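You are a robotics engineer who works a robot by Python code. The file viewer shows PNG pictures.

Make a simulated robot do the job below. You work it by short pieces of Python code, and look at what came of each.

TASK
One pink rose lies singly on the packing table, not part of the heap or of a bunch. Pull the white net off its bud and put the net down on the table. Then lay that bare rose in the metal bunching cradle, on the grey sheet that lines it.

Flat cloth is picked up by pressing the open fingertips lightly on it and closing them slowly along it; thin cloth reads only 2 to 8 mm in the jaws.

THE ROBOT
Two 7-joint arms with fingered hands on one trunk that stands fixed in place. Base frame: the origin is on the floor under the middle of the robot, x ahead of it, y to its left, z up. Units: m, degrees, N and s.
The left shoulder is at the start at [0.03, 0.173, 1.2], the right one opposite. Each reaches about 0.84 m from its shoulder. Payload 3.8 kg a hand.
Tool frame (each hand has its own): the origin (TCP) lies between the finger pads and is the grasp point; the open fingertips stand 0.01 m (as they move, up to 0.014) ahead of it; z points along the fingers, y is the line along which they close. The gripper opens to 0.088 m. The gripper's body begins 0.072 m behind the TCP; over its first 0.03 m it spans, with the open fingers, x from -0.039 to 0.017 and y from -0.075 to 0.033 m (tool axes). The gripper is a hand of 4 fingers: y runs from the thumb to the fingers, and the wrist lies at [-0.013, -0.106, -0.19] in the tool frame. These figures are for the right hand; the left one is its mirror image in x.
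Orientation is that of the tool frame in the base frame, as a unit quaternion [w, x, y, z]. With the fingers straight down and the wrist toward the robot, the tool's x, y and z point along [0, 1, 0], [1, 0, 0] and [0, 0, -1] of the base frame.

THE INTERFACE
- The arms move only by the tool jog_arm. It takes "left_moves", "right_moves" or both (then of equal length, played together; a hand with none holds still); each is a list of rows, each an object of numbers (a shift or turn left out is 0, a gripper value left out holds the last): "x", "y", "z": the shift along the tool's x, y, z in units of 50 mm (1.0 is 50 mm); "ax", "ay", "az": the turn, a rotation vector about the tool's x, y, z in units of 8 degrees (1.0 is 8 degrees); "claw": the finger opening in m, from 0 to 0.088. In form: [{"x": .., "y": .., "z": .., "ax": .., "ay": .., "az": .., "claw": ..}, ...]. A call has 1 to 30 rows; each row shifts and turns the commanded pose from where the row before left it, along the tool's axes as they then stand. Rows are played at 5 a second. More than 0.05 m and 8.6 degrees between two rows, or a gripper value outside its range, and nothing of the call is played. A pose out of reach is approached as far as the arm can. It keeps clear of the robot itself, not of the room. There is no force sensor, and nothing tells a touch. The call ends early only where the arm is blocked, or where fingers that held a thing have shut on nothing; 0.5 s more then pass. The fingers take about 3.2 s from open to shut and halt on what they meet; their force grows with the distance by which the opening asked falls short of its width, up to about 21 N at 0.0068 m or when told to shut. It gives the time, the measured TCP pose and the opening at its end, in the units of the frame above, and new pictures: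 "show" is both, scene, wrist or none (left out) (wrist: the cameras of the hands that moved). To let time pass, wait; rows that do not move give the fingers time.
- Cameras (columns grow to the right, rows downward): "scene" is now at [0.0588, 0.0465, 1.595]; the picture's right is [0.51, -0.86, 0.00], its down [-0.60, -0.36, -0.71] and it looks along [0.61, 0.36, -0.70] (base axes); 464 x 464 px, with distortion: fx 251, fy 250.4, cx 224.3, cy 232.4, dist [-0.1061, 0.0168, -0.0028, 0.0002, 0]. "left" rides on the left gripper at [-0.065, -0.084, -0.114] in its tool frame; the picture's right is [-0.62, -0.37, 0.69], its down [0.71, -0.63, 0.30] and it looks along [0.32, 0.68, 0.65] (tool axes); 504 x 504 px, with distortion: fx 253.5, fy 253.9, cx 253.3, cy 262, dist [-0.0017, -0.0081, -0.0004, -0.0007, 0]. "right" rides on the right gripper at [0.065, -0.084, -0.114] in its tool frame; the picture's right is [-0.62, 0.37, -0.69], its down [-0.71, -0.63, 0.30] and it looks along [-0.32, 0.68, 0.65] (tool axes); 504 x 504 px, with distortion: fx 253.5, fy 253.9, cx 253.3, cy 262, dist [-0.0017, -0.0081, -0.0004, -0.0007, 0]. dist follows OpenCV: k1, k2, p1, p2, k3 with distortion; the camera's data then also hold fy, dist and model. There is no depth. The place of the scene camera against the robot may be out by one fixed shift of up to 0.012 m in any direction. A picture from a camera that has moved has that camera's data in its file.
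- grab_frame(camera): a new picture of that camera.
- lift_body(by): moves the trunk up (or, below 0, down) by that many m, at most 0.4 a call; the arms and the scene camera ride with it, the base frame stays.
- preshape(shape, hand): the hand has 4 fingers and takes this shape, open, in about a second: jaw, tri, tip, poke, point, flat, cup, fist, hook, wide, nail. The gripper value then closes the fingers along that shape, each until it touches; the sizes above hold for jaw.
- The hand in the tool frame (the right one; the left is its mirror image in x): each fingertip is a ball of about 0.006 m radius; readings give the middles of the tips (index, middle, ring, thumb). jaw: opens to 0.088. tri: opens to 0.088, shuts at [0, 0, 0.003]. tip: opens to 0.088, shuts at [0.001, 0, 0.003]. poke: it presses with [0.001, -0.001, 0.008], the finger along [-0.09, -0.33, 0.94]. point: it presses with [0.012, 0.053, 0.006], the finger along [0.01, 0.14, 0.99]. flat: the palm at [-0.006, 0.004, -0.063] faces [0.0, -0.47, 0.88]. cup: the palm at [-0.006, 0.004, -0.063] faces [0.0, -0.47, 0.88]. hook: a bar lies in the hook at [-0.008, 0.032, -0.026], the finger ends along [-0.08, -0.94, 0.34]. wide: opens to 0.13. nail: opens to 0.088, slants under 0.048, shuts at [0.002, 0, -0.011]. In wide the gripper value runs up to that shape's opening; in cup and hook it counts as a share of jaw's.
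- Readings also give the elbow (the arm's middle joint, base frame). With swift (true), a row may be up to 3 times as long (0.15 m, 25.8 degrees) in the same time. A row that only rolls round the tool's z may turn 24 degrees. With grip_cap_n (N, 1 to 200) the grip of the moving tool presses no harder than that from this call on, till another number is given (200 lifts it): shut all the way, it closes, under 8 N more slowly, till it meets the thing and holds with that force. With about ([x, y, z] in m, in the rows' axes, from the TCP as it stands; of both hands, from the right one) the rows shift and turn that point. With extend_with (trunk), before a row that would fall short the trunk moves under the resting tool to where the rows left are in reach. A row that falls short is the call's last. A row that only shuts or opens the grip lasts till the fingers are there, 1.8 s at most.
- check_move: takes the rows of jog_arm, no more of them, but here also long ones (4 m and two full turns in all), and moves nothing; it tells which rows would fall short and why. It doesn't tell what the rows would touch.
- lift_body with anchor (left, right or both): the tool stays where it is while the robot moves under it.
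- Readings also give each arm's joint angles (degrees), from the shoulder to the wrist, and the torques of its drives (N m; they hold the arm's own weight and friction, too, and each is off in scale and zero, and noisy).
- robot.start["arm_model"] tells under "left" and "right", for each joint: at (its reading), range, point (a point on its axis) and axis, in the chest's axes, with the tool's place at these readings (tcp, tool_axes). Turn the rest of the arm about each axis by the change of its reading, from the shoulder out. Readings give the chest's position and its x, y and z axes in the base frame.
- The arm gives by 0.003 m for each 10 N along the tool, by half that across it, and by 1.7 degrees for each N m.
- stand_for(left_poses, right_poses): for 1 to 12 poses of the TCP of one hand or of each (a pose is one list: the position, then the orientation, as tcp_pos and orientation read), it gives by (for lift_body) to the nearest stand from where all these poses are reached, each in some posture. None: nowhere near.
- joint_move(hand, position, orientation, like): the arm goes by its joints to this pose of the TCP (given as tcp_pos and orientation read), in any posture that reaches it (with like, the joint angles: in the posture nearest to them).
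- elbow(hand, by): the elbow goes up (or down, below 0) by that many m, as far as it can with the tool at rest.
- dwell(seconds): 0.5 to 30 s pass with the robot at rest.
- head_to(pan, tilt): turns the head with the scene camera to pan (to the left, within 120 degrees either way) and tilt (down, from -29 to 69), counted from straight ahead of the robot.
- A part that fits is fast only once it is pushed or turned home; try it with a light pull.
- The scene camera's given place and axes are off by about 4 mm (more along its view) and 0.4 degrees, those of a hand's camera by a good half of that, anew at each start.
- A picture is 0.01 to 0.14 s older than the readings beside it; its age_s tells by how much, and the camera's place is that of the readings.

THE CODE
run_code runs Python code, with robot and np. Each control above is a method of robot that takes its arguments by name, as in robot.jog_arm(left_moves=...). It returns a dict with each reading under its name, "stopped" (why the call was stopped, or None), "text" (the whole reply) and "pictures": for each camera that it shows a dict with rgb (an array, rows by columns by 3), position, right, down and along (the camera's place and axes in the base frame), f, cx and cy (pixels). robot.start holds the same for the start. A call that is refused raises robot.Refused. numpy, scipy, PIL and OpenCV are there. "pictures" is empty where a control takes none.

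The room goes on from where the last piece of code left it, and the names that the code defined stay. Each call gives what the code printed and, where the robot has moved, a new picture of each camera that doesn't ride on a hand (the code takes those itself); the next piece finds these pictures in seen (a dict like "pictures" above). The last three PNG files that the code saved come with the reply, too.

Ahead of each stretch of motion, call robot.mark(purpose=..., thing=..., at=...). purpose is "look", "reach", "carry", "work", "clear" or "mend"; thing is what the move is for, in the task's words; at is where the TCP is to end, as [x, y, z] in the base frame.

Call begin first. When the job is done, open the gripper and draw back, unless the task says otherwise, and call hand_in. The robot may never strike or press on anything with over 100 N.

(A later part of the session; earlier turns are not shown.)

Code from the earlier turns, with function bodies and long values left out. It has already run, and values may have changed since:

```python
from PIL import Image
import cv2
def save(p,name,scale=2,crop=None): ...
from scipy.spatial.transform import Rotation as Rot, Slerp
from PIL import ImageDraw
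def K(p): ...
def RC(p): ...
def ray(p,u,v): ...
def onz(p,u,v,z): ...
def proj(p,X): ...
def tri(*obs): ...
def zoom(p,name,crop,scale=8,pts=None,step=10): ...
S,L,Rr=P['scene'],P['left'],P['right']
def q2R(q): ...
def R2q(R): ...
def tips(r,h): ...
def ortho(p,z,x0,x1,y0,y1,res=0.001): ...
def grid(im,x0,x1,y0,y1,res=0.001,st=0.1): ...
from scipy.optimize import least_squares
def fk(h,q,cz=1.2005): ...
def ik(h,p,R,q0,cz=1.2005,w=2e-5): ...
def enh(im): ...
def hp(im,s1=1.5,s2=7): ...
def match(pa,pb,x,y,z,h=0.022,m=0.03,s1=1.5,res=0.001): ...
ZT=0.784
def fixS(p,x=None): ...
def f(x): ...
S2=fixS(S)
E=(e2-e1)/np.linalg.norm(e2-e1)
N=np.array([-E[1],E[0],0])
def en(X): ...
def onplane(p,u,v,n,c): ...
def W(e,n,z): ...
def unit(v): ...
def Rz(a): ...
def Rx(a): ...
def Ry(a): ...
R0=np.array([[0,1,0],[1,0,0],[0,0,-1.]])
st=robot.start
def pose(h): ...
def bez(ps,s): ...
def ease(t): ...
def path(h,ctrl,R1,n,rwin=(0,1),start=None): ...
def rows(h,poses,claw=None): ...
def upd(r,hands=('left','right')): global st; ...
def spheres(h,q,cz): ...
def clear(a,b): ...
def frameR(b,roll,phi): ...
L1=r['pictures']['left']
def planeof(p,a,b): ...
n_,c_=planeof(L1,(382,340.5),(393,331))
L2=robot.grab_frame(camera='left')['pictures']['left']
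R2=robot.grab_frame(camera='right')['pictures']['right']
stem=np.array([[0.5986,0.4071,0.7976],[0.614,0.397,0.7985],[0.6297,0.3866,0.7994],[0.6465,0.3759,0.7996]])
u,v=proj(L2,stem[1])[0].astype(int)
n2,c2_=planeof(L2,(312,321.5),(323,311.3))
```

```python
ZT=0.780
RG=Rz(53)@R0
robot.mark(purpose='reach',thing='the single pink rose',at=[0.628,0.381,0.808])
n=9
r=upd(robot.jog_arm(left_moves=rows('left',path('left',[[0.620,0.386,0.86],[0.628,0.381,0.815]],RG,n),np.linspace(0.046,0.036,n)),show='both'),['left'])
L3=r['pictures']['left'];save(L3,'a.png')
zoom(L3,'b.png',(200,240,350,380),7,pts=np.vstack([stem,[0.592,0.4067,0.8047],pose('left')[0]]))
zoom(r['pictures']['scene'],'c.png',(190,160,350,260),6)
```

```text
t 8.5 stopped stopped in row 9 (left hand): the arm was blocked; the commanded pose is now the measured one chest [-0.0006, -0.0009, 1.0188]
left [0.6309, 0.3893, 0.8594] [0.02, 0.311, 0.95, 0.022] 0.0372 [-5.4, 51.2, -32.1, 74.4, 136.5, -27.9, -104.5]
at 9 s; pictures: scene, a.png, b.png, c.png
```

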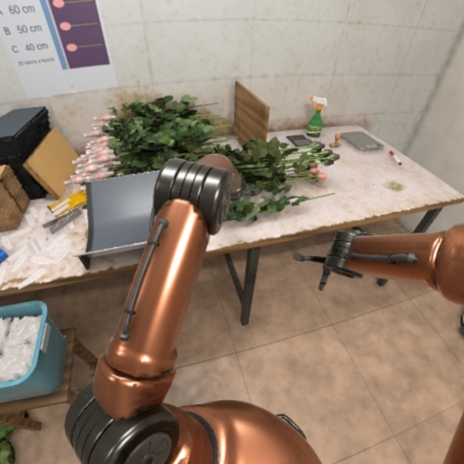

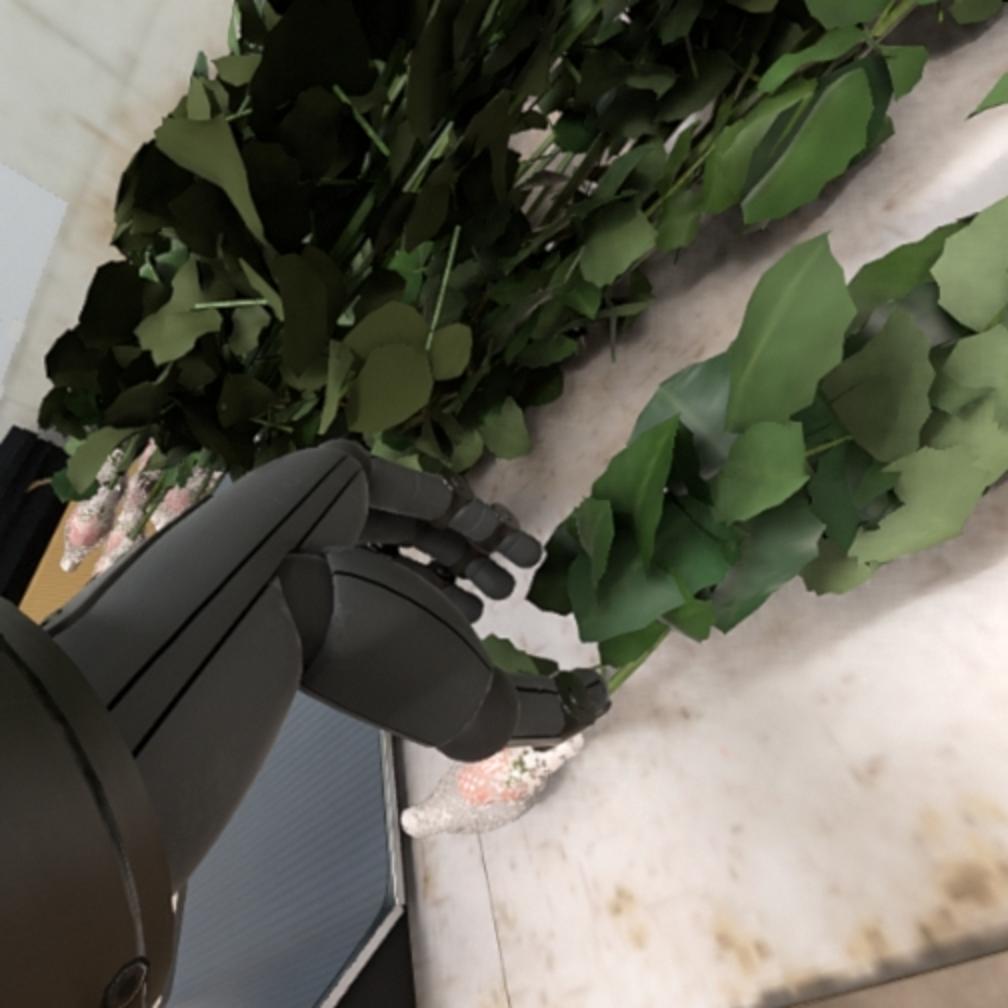

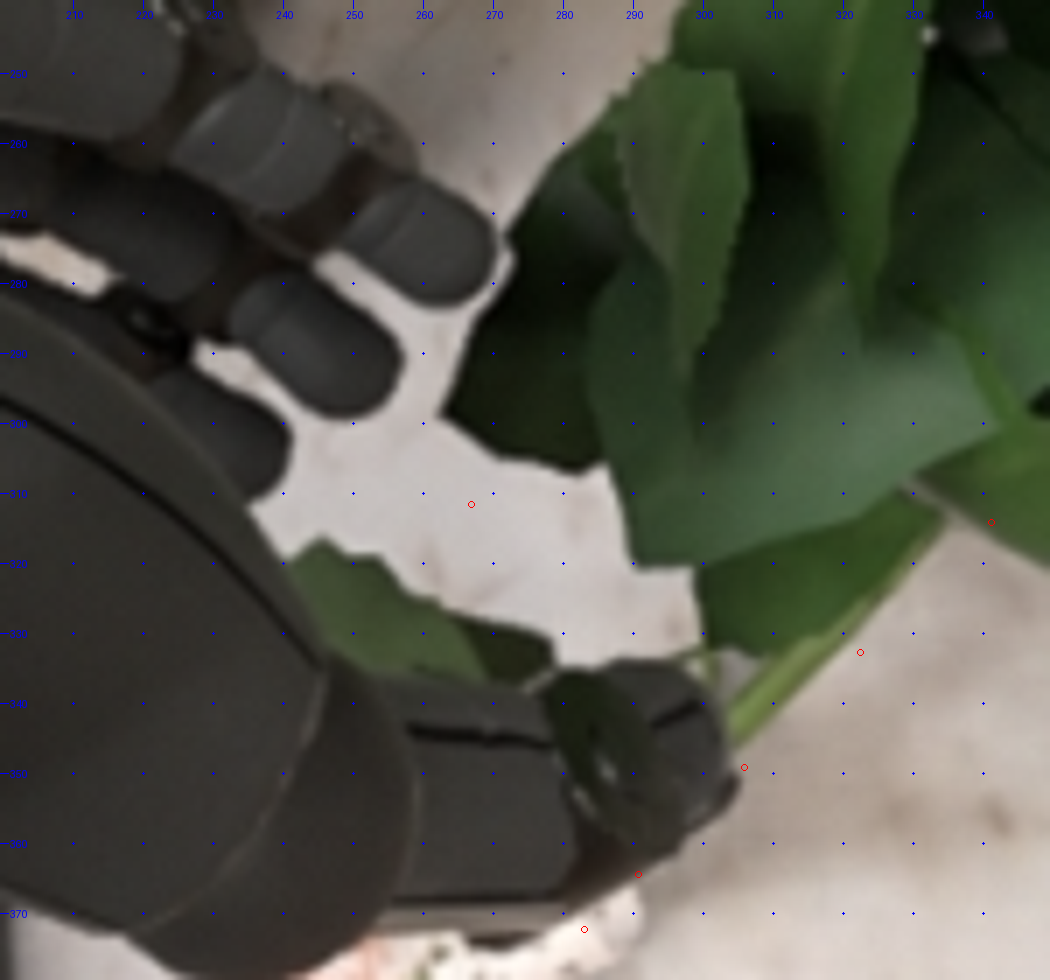

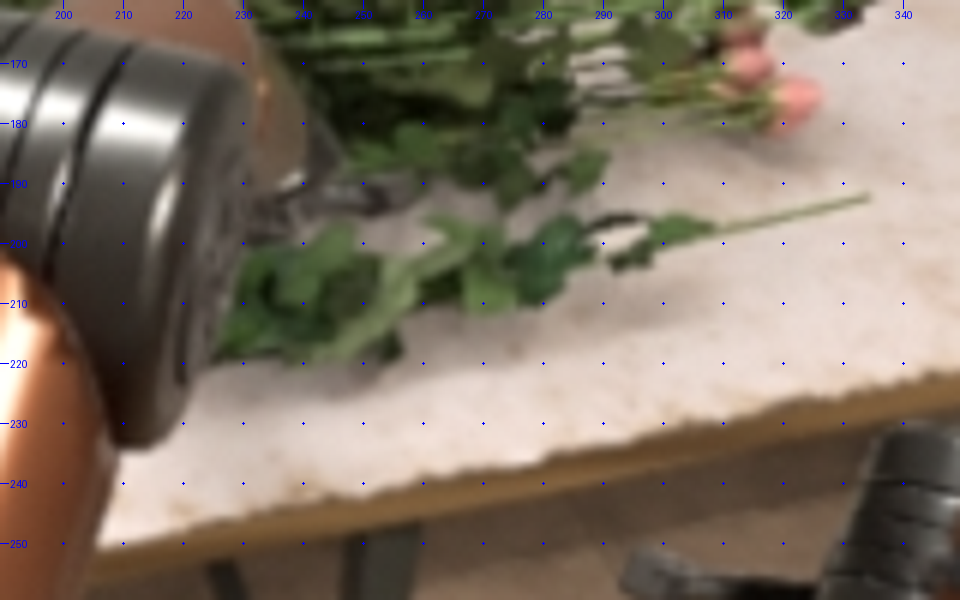

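```python
print(r['text'])
g=robot.grab_frame(camera='right');R3=g['pictures']['right'];print(g['text'])
S3=fixS(r['pictures']['scene'])
zoom(R3,'a.png',(80,0,320,140),5)
print('leaf2',tri((L1,369,318),(L,284,197.5),(L2,284,283.5)),proj(L3,[0.6278,0.4073,0.8469]))
print(tips(r,'left'))
print('tip',proj(L3,[[0.5198,0.4866,0.8001],[0.5585,0.4426,0.8001]]))
zoom(L3,'b.png',(180,320,340,440),7)
```

```text
clock: 8.5
left_tcp_pos: [0.6309, 0.3893, 0.8594]
left_orientation: [0.02, 0.311, 0.95, 0.022]
left_gripper_width: 0.0372
left_shape: jaw
left_fingertips: [[-0.0057, 0.0264, 0.0042], [0.0085, 0.025, 0.0036], [0.0228, 0.0253, 0.0006], [0.0001, -0.0251, 0.0028]]
left_joint angles: [-5.4, 51.2, -32.1, 74.4, 136.5, -27.9, -104.5]
left_joint torques: [-4.45, -12.63, 1.39, -3.39, 0.22, -0.1, 0.07]
left_elbow: [0.301, 0.2249, 1.1905]
right_tcp_pos: [0.5312, 0.0083, 0.8809]
right_orientation: [0.0, 0.707, 0.707, 0.0]
right_gripper_width: 0.0876
right_shape: jaw
right_fingertips: [[0.0053, 0.049, 0.002], [-0.0093, 0.0501, 0.0035], [-0.0231, 0.0505, 0.0], [0.0, -0.0507, 0.0012]]
right_joint angles: [-30.5, 41.6, -8.4, 105.4, -80.2, 25.3, 91.4]
right_joint torques: [-4.62, -10.96, 0.68, -3.92, -0.17, -0.02, -0.01]
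right_elbow: [0.2377, -0.1347, 1.2641]
left joints allow a turn about the tool's z of: [50.0, -50.0]
trunk travel left (down, up): [-0.027, 0.563]
chest position: [-0.0006, -0.0009, 1.0188]
chest axes: [[1.0, -0.0002, 0.0002], [0.0002, 1.0, 0.0002], [-0.0002, -0.0002, 1.0]]
head pan, tilt: [30.6, 44.6]
stopped in row 9 (left hand): the arm was blocked; the commanded pose is now the measured one
taken
leaf2 (array([0.628 , 0.4073, 0.8469]), [0.0002, 0.0003, 0.0004]) [[259.5468 314.2879]]
[[0.6513 0.4073 0.8568]
 [0.639  0.4146 0.857 ]
 [0.6275 0.4232 0.8596]
 [0.6162 0.3692 0.8552]]
tip [[203.1769 414.258 ]
 [244.1754 395.0183]]
at 9 s; pictures: a.png, b.png
```

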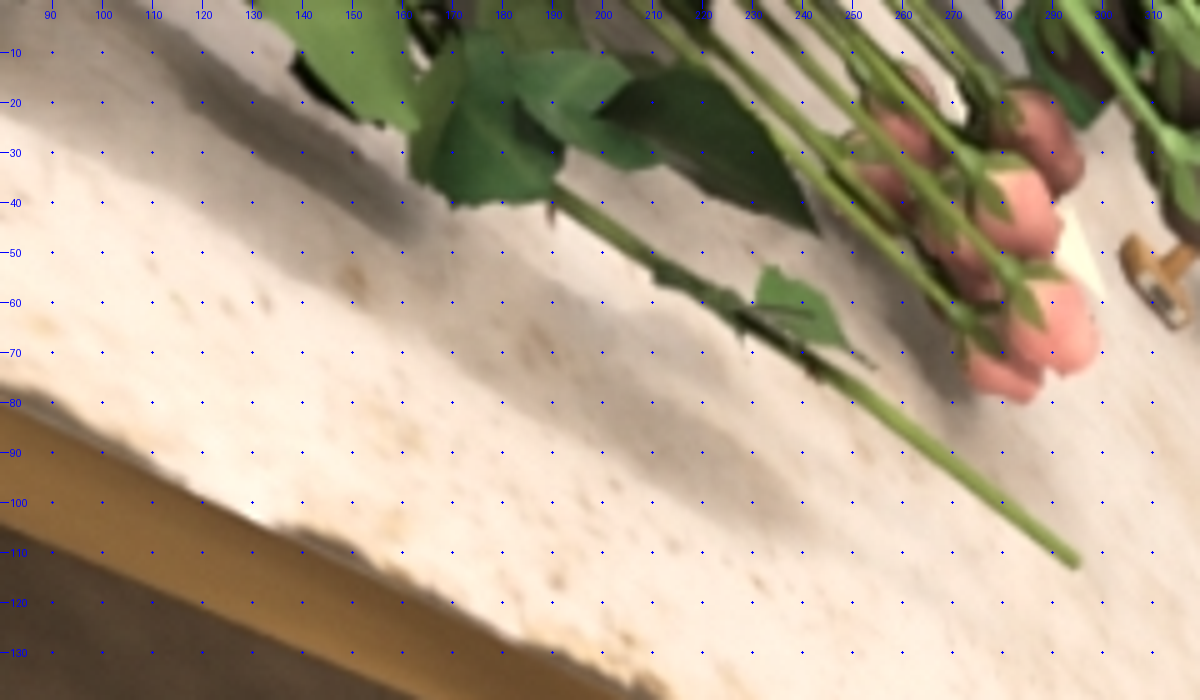

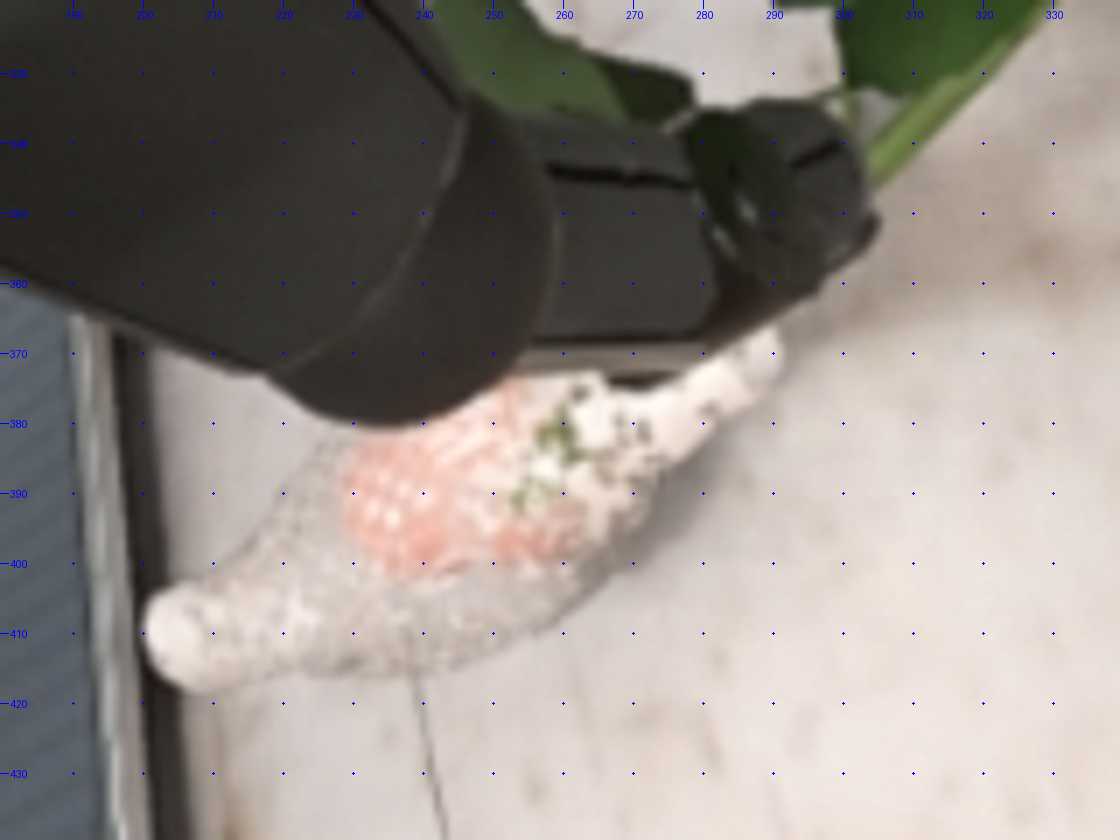

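```python
robot.mark(purpose='mend',thing='the single pink rose',at=[0.58,0.345,0.885])
n=7
r=upd(robot.jog_arm(left_moves=rows('left',path('left',[[0.628,0.386,0.895],[0.575,0.345,0.885]],Rz(52)@R0@Rx(-20),n)),show='both'),['left'])
print(r['left_joint torques'])
L4=r['pictures']['left'];S4=fixS(r['pictures']['scene']);save(L4,'a.png')
R4=robot.grab_frame(camera='right')['pictures']['right']
zoom(R4,'c.png',(80,0,320,140),4)
u,v=proj(L4,stem[1])[0].astype(int);zoom(L4,'b.png',(u-120,v-100,u+80,v+80),5,pts=stem)
```

```text
t 10.5 stopped None chest [-0.0002, -0.0005, 1.0187]
left [0.576, 0.3447, 0.8842] [0.058, 0.323, 0.931, 0.158] 0.0369 [-41.9, 69.6, -76.6, 104.2, 127.1, 0.1, -67.1]
[-5.56, -12.05, -4.23, -3.99, 0.08, -0.34, 0.11]
at 11 s; pictures: scene, a.png, c.png, b.png
```

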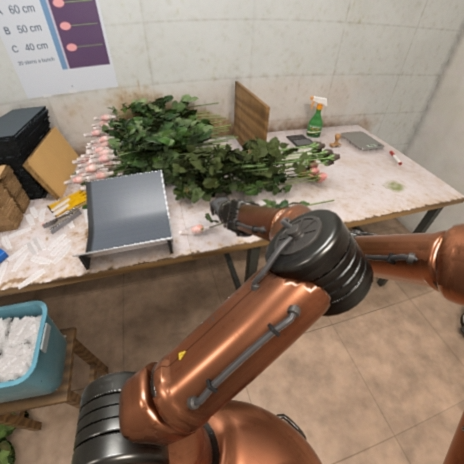

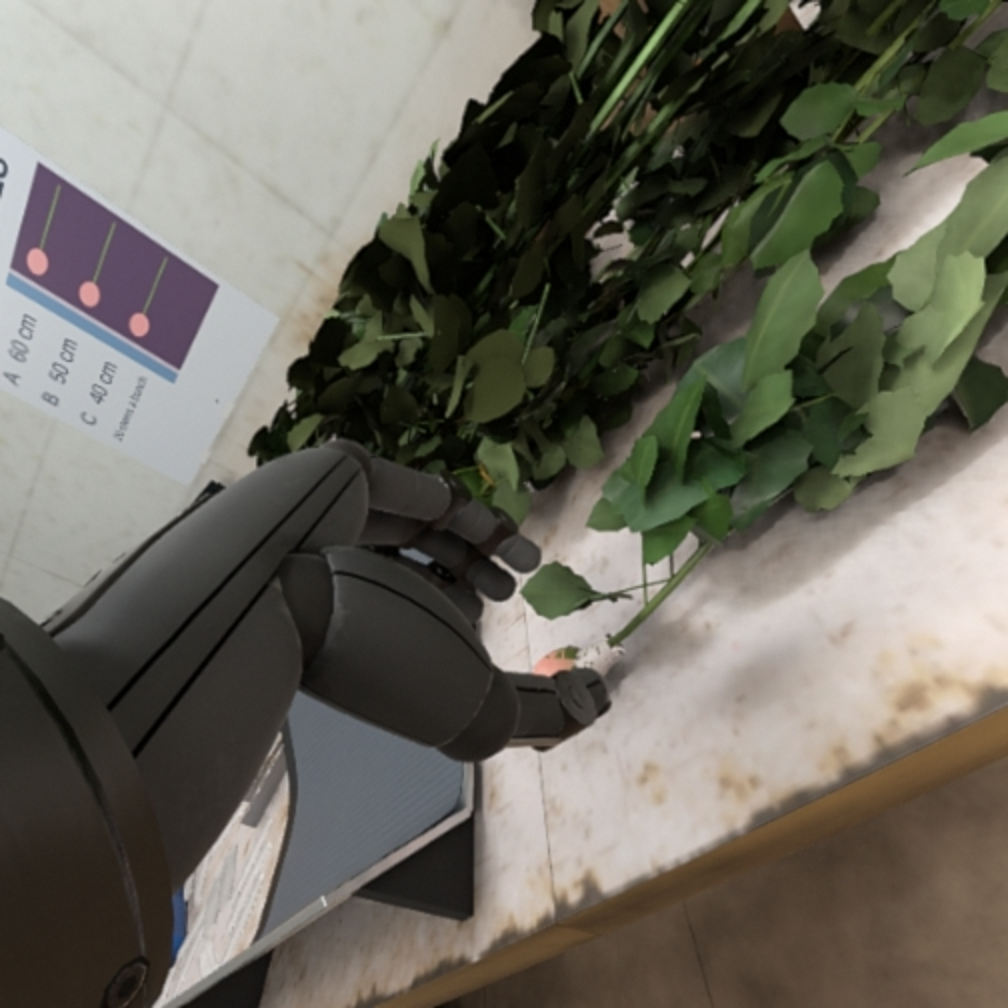

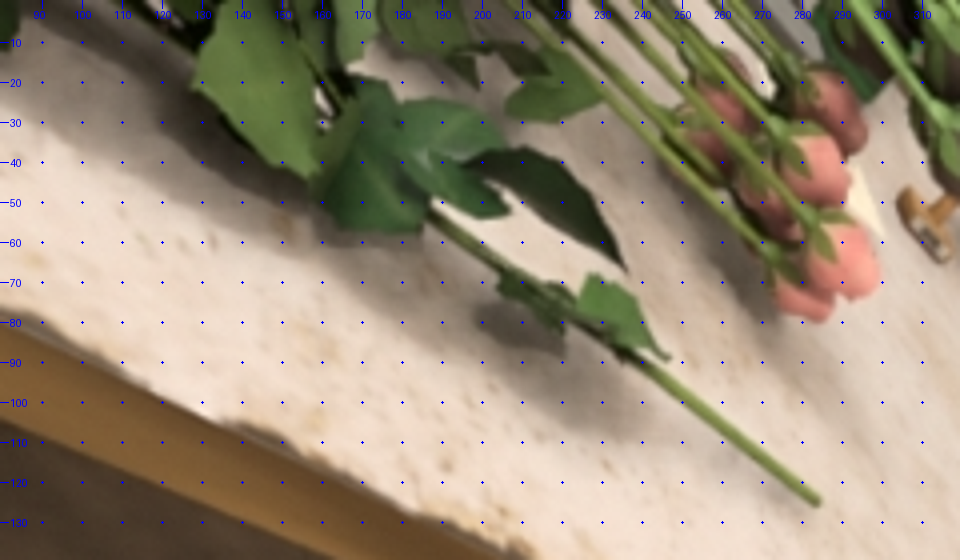

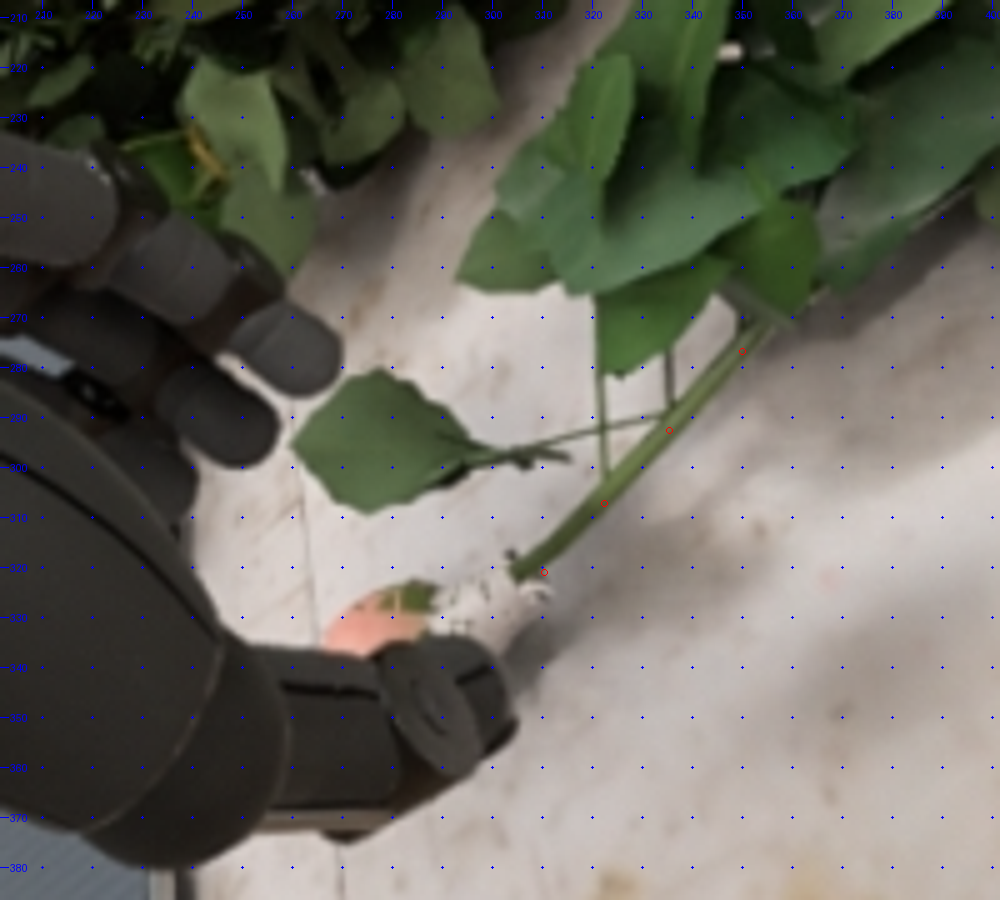

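```python
def avg(cam,n=6):
    ps=[robot.grab_frame(camera=cam)['pictures'][cam] for _ in range(n)];p=dict(ps[-1]);p['rgb']=np.mean([q['rgb'] for q in ps],0).round().astype('u1');return fixS(p) if cam=='scene' else p
def contrast(p,lo=120,hi=240):
    q=dict(p);q['rgb']=np.clip((p['rgb'].astype('f4')-lo)*255/(hi-lo),0,255).astype('u1');return q
S4=avg('scene',3);L4=avg('left',3)
zoom(contrast(S4),'a.png',(170,205,230,250),16,step=5)
zoom(L4,'b.png',(250,300,330,380),12,step=5)
print(st['left_elbow'])
```

```text
[0.2794, 0.0422, 1.1792]
at 11 s; pictures: a.png, b.png
```

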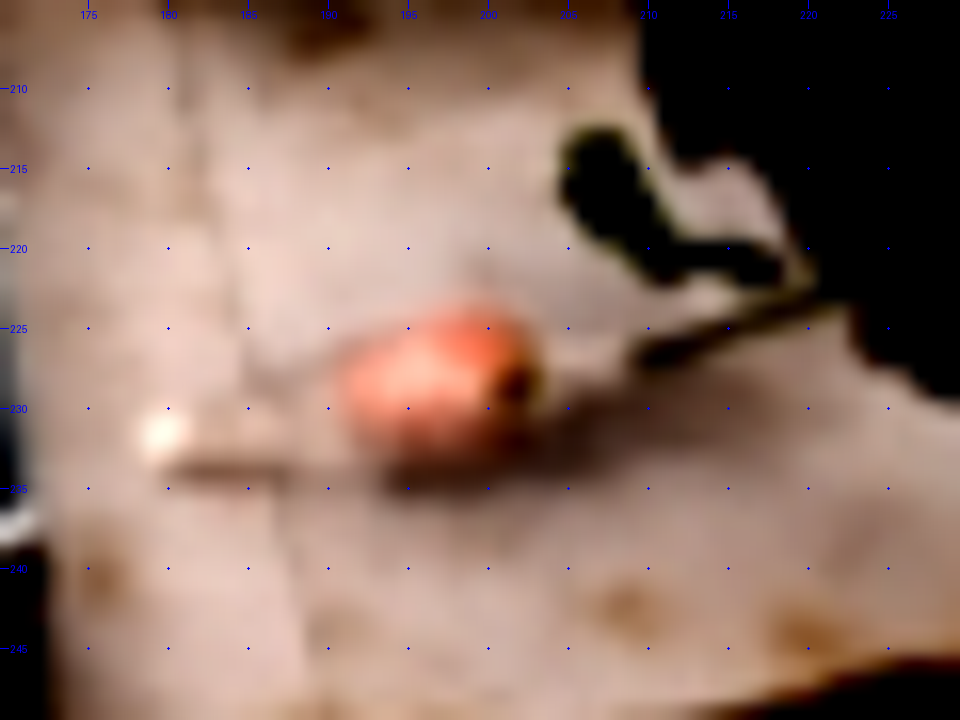

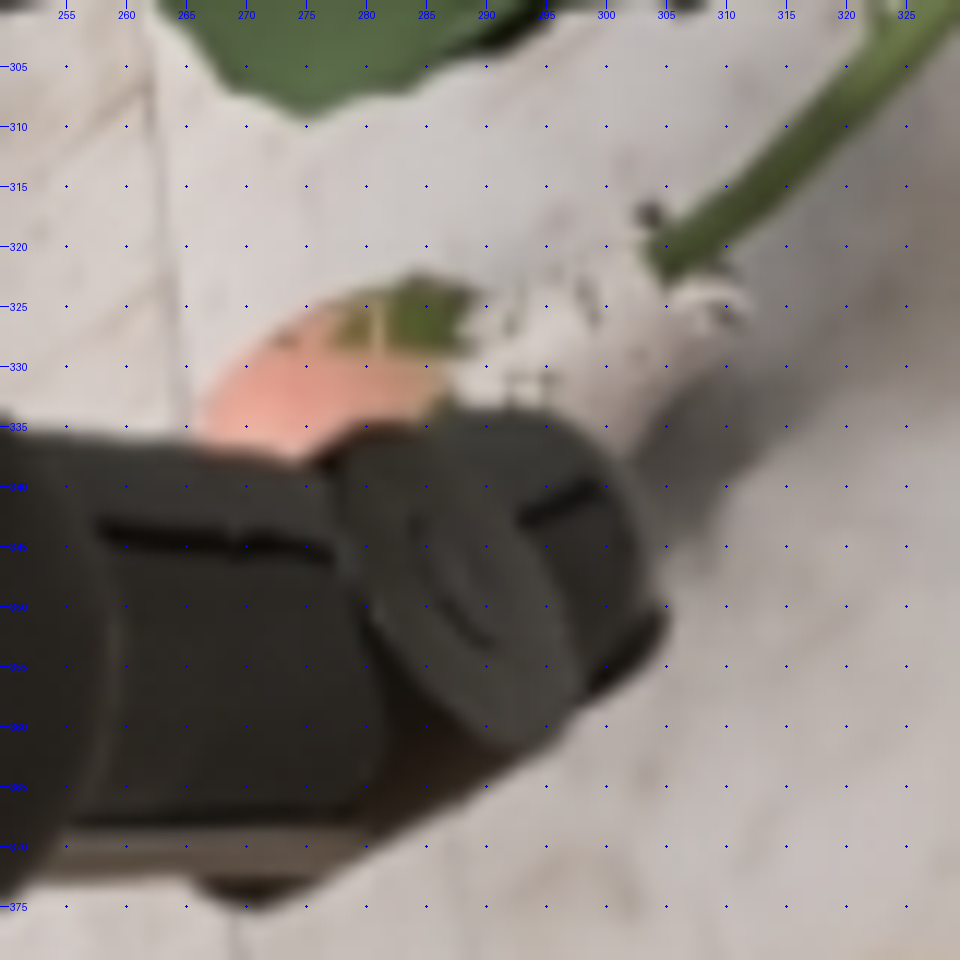

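```python
F={'big':[(L,284,139),(Rr,39,56),(L1,467,241),(L2,426,134.5),(L4,404.5,125)],
'leaf2':[(L,284,197.5),(L1,369,318),(L2,284,283.5),(L4,293,262)],
'sprig':[(L1,344,341),(L2,248.5,321.5),(L4,259.5,295.5)],
'end':[(Rr,225.5,167.7),(R2,280.5,119.3),(L,315.7,45.5),(R4,284.3,125)],
'tip3':[(L,287,128),(Rr,74,75),(L2,480,89.5),(L4,453,87.5)],
'j1':[(L2,315,318),(L4,323,304),(L1,386,336)],
'f7':[(R2,230.5,60),(R4,236,67),(Rr,163,139)],
'f8':[(R2,153,37),(R4,157.5,44),(Rr,105,134)],
'neartop':[(L2,320,303),(L4,315,265.5),(L1,398,333)],
'nearlow':[(L2,327,311),(L4,323,281)],
'bigbase':[(L2,378,213),(L4,372,197),(L1,435,280)],
'near3':[(L2,423,263),(L4,416,236.5)],
}
new=lambda p: p is L4 or p is R4 or p is S4
keys=list(F);c0=np.array([0.7,0.33,0.81])
X0=np.array([tri(*F[k])[0] for k in keys])
def Tm(x,X): return Rot.from_rotvec(x[3:6]).apply(X-c0)+c0+x[:3]
def f(x):
    X=x[6:].reshape(-1,3);o=[]
    for k,Xi in zip(keys,X):
        for p,u,v in F[k]: o+=list(proj(p,Tm(x,Xi) if new(p) else Xi)[0]-[u,v])
    return np.r_[o,x[2]/0.001,x[3:5]/0.02]
s=least_squares(f,np.r_[np.zeros(6),X0.ravel()],loss='soft_l1',x_scale=0.01);TX=s.x[:6];print(TX[:3],np.degrees(TX[3:]),np.abs(s.fun).max(),np.std(s.fun))
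PT={k:Tm(TX,X) for k,X in zip(keys,s.x[6:].reshape(-1,3))}
for k in keys: print(k,PT[k],en(PT[k]))
for nm,X in [('bud',[0.5585,0.4426,0.8001]),('tip',[0.5198,0.4866,0.8001]),('base',[0.592,0.4067,0.8047])]:
    PT[nm]=Tm(TX,np.array(X));print(nm,PT[nm],proj(S4,PT[nm]),proj(L4,PT[nm]))
zoom(L4,'a.png',(250,180,430,350),6,pts=np.array(list(PT.values())))
zoom(L2,'b.png',(240,190,420,360),6,pts=s.x[6:].reshape(-1,3))
```

```text
[ 0.0058 -0.0076 -0.0001] [ 0.1662  0.0619 -1.3146] 5.566976338974996 1.0261957204866157
big [0.7362 0.3143 0.8611] [0.3023 0.7412 0.8611]
leaf2 [0.636  0.4013 0.847 ] [0.1699 0.7326 0.847 ]
sprig [0.5978 0.4243 0.8519] [0.1266 0.7221 0.8519]
end [0.9943 0.0652 0.7881] [0.661  0.7456 0.7881]
tip3 [0.7657 0.2928 0.8518] [0.3384 0.7467 0.8518]
j1 [0.6164 0.394  0.802 ] [0.1611 0.7136 0.802 ]
f7 [0.851  0.1683 0.8298] [0.4866 0.7181 0.8298]
f8 [0.776  0.2307 0.7992] [0.3894 0.7097 0.7992]
neartop [0.6272 0.3619 0.852 ] [0.1913 0.6984 0.852 ]
nearlow [0.6231 0.3649 0.8361] [0.1863 0.6976 0.8361]
bigbase [0.6966 0.341  0.8411] [0.2554 0.7324 0.8411]
near3 [0.672  0.3164 0.8128] [0.2552 0.6976 0.8128]
bud [0.5669 0.4382 0.8005] [[198.1336 228.4177]] [[277.6861 343.5222]]
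tip [0.5292 0.4831 0.8007] [[181.1598 230.3994]] [[243.1874 365.6871]]
base [0.5996 0.4015 0.805 ] [[212.1014 225.5343]] [[309.3371 317.662 ]]
at 11 s; pictures: a.png, b.png
```

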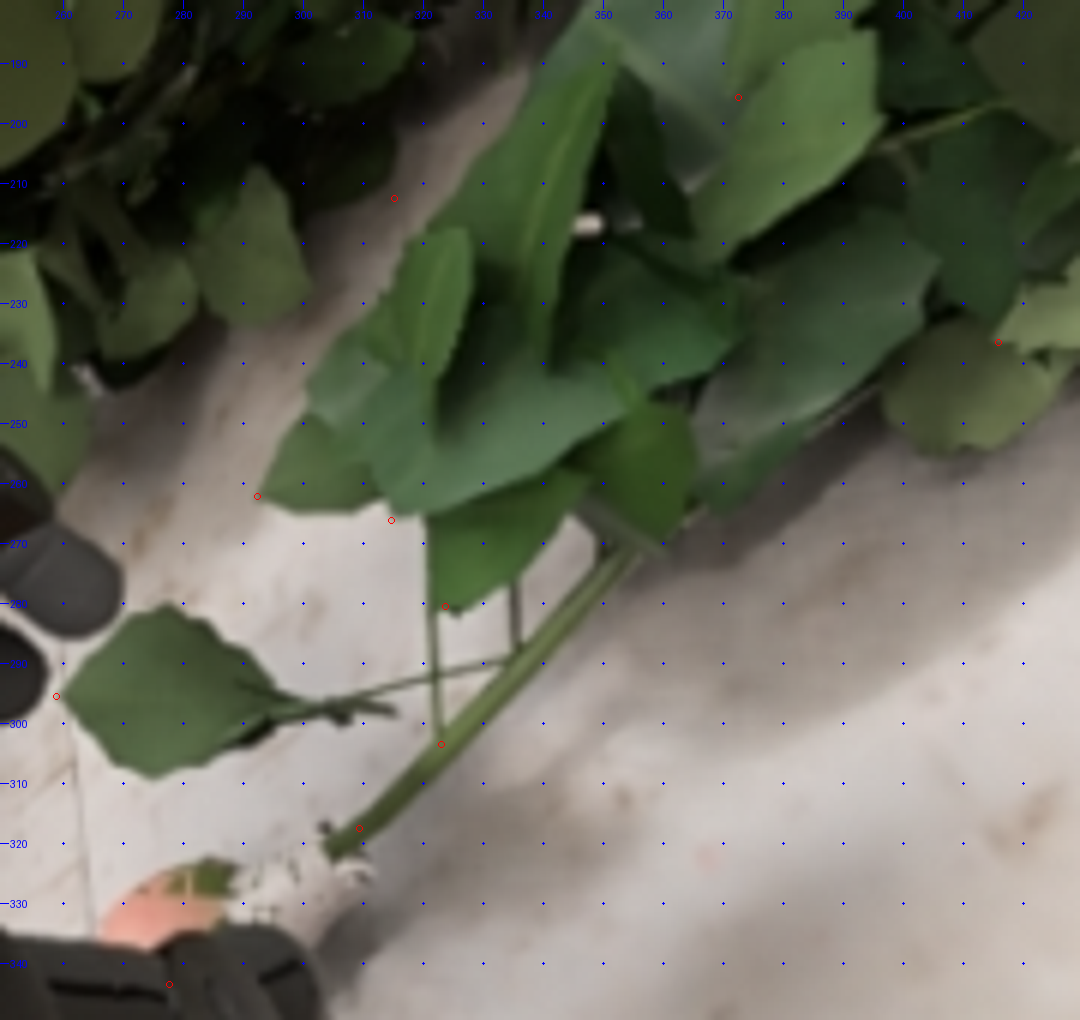

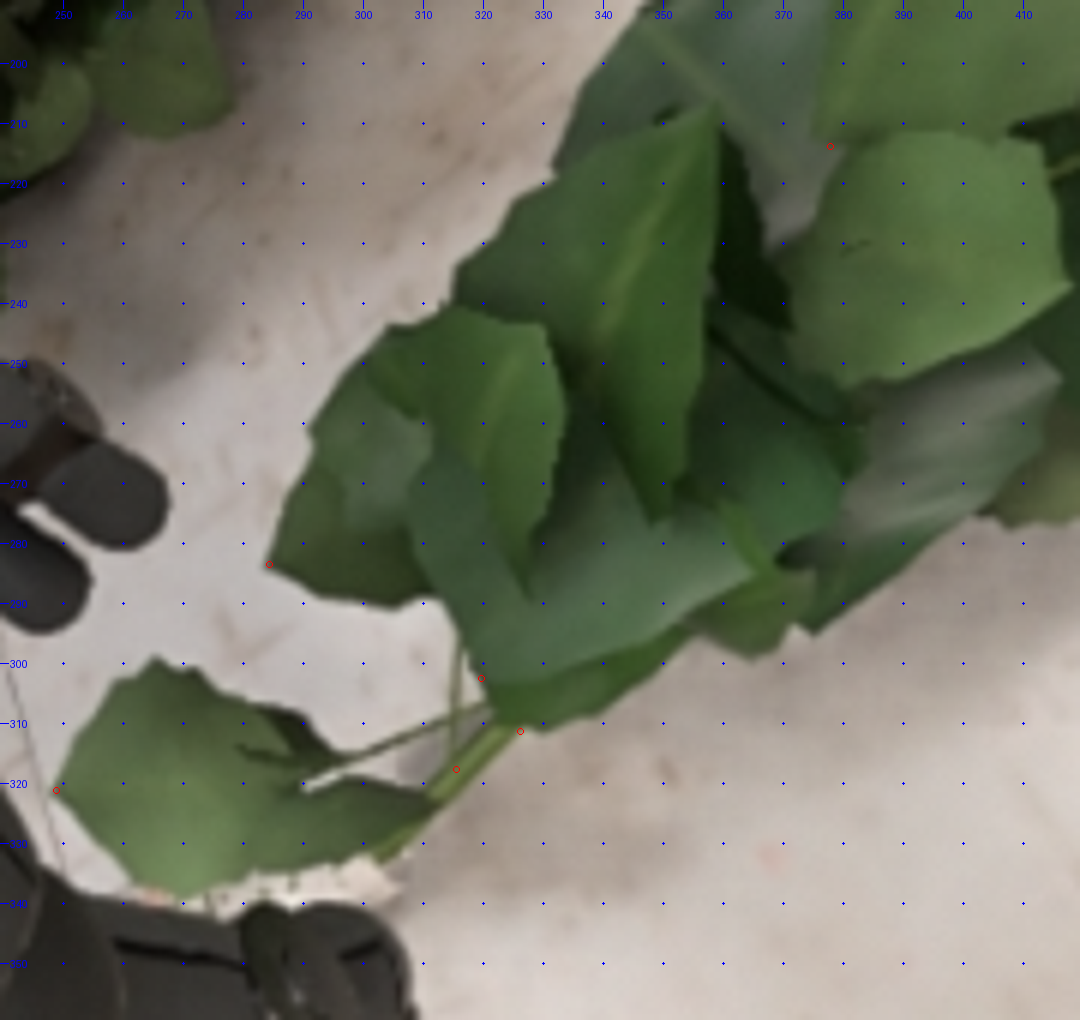

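```python
print('bunch leaf',tri((L1,311,285),(L4,259,262)),tri((L1,311,285),(L,243,240)),tri((L1,311,285),(L4,293,234)),tri((L1,311,285),(L2,268,212)))
for z in (0.785,0.79,0.795,0.8): print(z,onz(S4,178.5,232.3,z),onz(S4,187,232.3,z),onz(L4,306,323.5,z))
def camat(h,p,R):
    base=L if h=='left' else Rr;p0=np.array(robot.start[h+'_tcp_pos']);Ra=q2R(robot.start[h+'_orientation']);M=R@Ra.T
    q=dict(base);q['position']=p+M@(base['position']-p0)
    for k in ('right','down','along'): q[k]=M@base[k]
    return q
RN=Rz(41)@R0
netpts=np.array([[0.524,0.487,0.795],[0.54,0.468,0.795],[0.562,0.443,0.795]])
for p in [(0.535,0.475,0.83),(0.545,0.465,0.84),(0.56,0.47,0.85),(0.57,0.46,0.86),(0.525,0.46,0.83),(0.52,0.45,0.84)]:
    print(p,proj(camat('left',np.array(p),RN),netpts).round().tolist())
B4=(0.4,0.85,0.25,0.7)
Image.fromarray(np.hstack([np.array(grid(ortho(i,0.78,*B4,res=0.00075),*B4,res=0.00075)) for i in (L,L1)])).save('c.png')
```

```text
bunch leaf (array([0.6583, 0.524 , 0.8208]), [0.0013, 0.0013]) (array([0.658 , 0.5285, 0.8291]), [0.0081, 0.0081]) (array([0.6784, 0.4952, 0.8259]), [0.0314, 0.0314]) (array([0.673 , 0.4739, 0.8559]), [0.0304, 0.0304])
0.785 [0.5287 0.4968 0.785 ] [0.5437 0.471  0.785 ] [0.5981 0.4266 0.785 ]
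0.79 [0.525  0.4931 0.79  ] [0.5399 0.4675 0.79  ] [0.5969 0.4207 0.79  ]
0.795 [0.5213 0.4895 0.795 ] [0.5361 0.464  0.795 ] [0.5957 0.4148 0.795 ]
0.8 [0.5176 0.4858 0.8   ] [0.5323 0.4606 0.8   ] [0.5946 0.4089 0.8   ]
(0.535, 0.475, 0.83) [[285.0, 333.0], [310.0, 311.0], [346.0, 277.0]]
(0.545, 0.465, 0.84) [[282.0, 348.0], [305.0, 327.0], [338.0, 296.0]]
(0.56, 0.47, 0.85) [[293.0, 370.0], [317.0, 351.0], [351.0, 321.0]]
(0.57, 0.46, 0.86) [[289.0, 382.0], [311.0, 364.0], [344.0, 337.0]]
(0.525, 0.46, 0.83) [[271.0, 319.0], [293.0, 297.0], [325.0, 265.0]]
(0.52, 0.45, 0.84) [[270.0, 314.0], [291.0, 294.0], [320.0, 264.0]]
at 11 s; pictures: c.png
```

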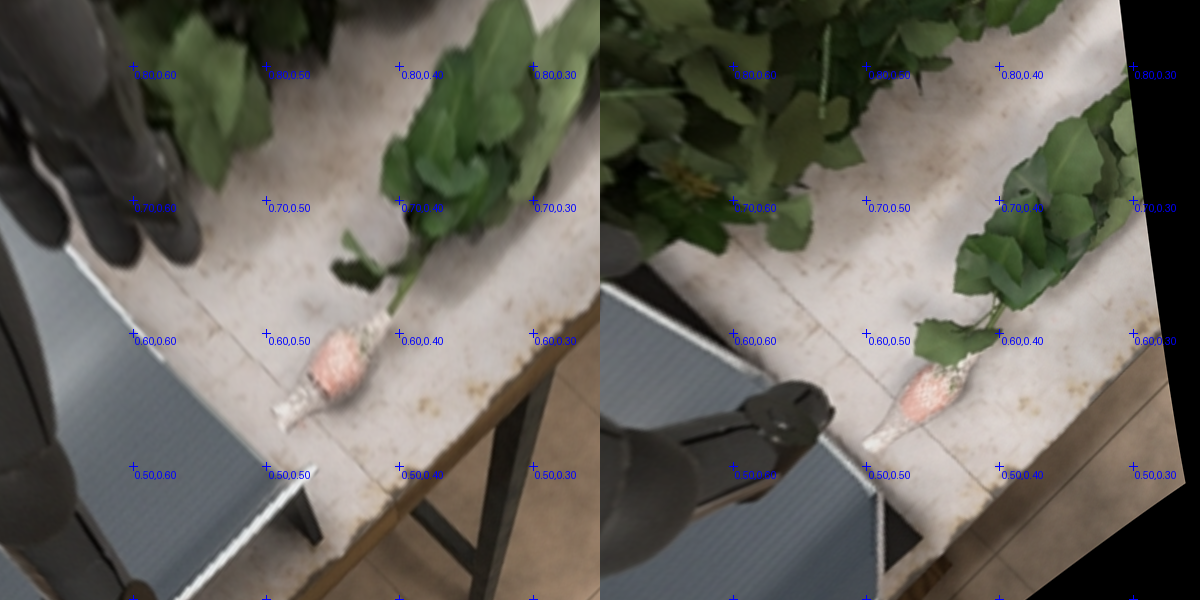

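```python
def orthoEN(p,z,e0,e1,n0,n1,res=0.001,st=0.05):
    es=np.arange(e0,e1,res);ns=np.arange(n1,n0,-res);Nn,Ee=np.meshgrid(ns,es,indexing='ij')
    Wp=(Ee[...,None]*E+Nn[...,None]*N+[0,0,z]).reshape(-1,3);c=(Wp-p['position'])@RC(p).T
    x=c[:,0]/c[:,2];y=c[:,1]/c[:,2];r2=x*x+y*y;k1,k2,p1,p2,k3=p['dist'];f=1+k1*r2+k2*r2*r2
    u=p['f']*(x*f+2*p1*x*y+p2*(r2+2*x*x))+p['cx'];v=p['fy']*(y*f+p1*(r2+2*y*y)+2*p2*x*y)+p['cy'];u[(c[:,2]<=0)|(r2>2.6)]=-5
    im=Image.fromarray(cv2.remap(p['rgb'],u.reshape(Nn.shape).astype('f4'),v.reshape(Nn.shape).astype('f4'),cv2.INTER_CUBIC));d=ImageDraw.Draw(im)
    for e in np.arange(np.ceil(e0/st)*st,e1,st):
        d.text(((e-e0)/res-10,2),'%.2f'%e,fill='red')
        for n in np.arange(np.ceil(n0/st)*st,n1,st):
            a=(e-e0)/res;b=(n1-n)/res;d.ellipse([a-1.5,b-1.5,a+1.5,b+1.5],fill='blue');d.text((2,b-5),'%.2f'%n,fill='red')
    return im
orthoEN(S4,0.78,-0.65,0.35,0.55,1.05,0.0008).save('a.png')
orthoEN(L,0.78,-0.65,0.35,0.55,1.05,0.0008).save('b.png')
orthoEN(L1,0.78,-0.65,0.35,0.55,1.05,0.0008).save('c.png')
```

```text
at 11 s; pictures: a.png, b.png, c.png
```

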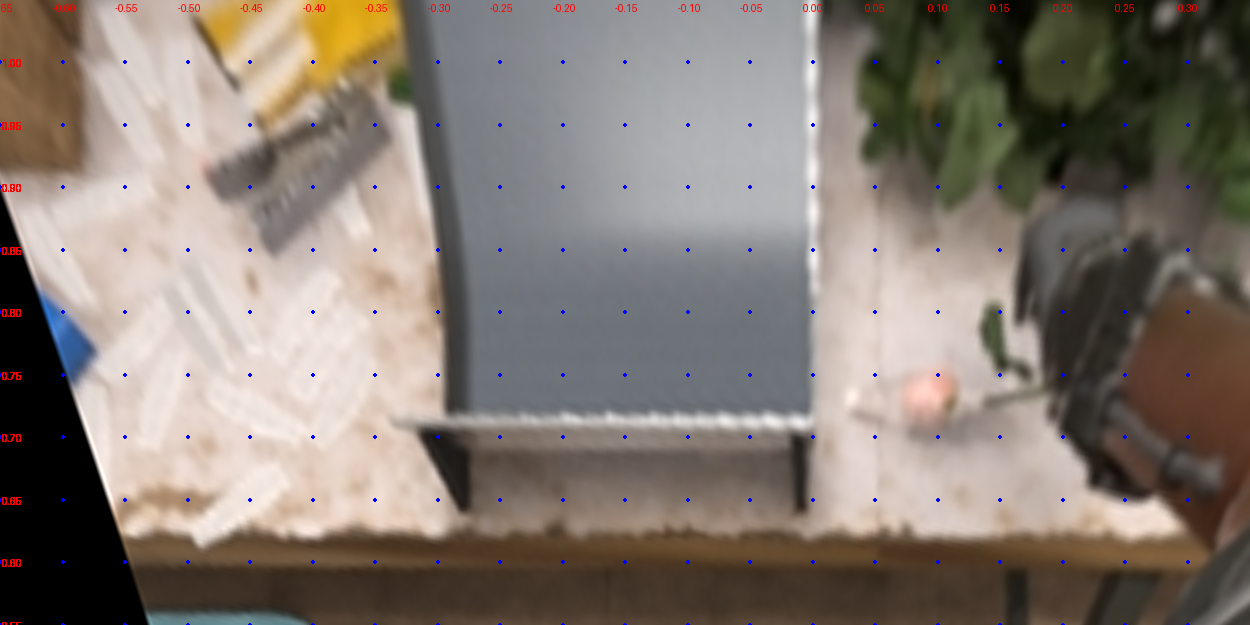

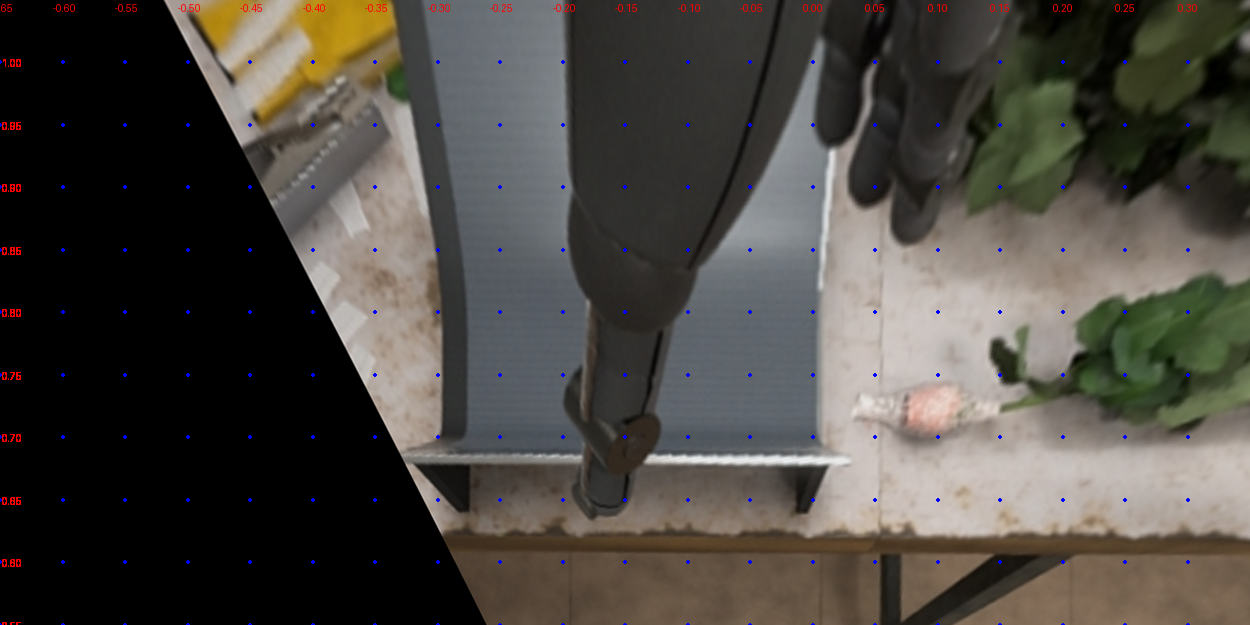

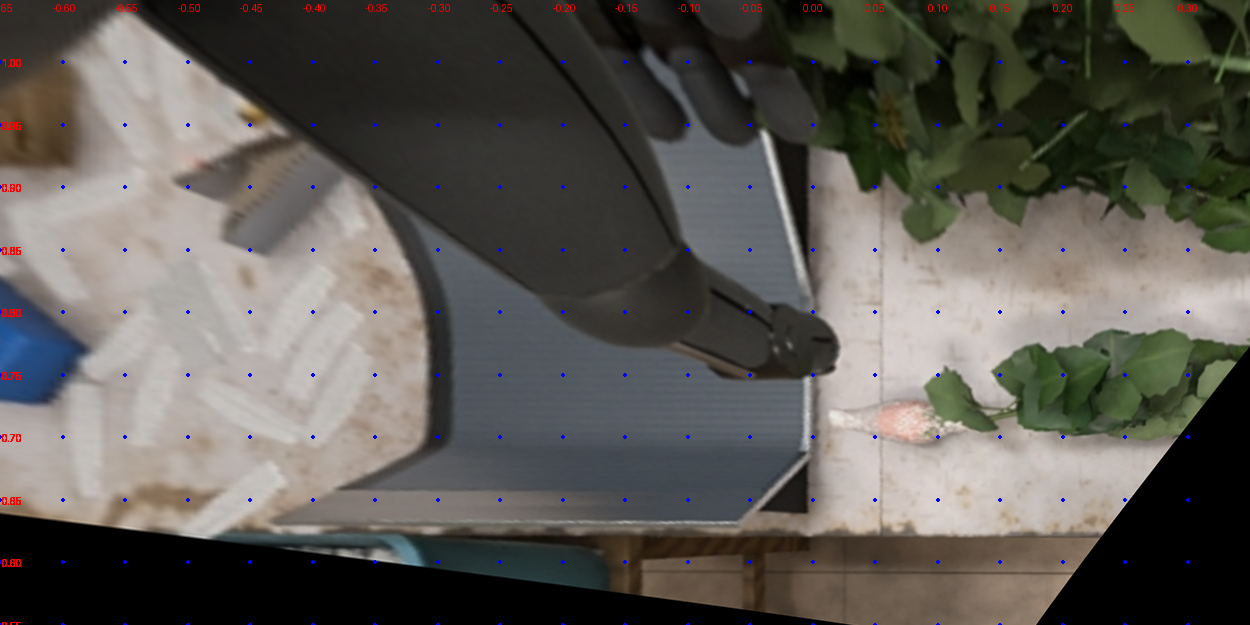

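```python
robot.mark(purpose='reach',thing='the white net',at=[0.535,0.475,0.795])
n=10
r=upd(robot.jog_arm(left_moves=rows('left',path('left',[[0.535,0.44,0.905],[0.528,0.467,0.838]],RN,n,rwin=(0,0.8)),0.036),show='both'),['left'])
print(r['left_joint torques'],r['left_elbow'])
L5=r['pictures']['left'];S5=fixS(r['pictures']['scene']);save(L5,'a.png')
zoom(L5,'b.png',(220,190,420,380),5,pts=netpts)
```

```text
t 12.9 stopped None chest [-0.0001, -0.0006, 1.0187]
left [0.526, 0.4682, 0.8379] [-0.004, 0.414, 0.91, 0.001] 0.0372 [9.0, 36.3, -26.3, 95.3, 117.4, -10.2, -110.2]
[-5.3, -14.02, 0.93, -5.8, -0.14, 0.29, 0.14] [0.2402, 0.3011, 1.2318]
at 13 s; pictures: scene, a.png, b.png
```

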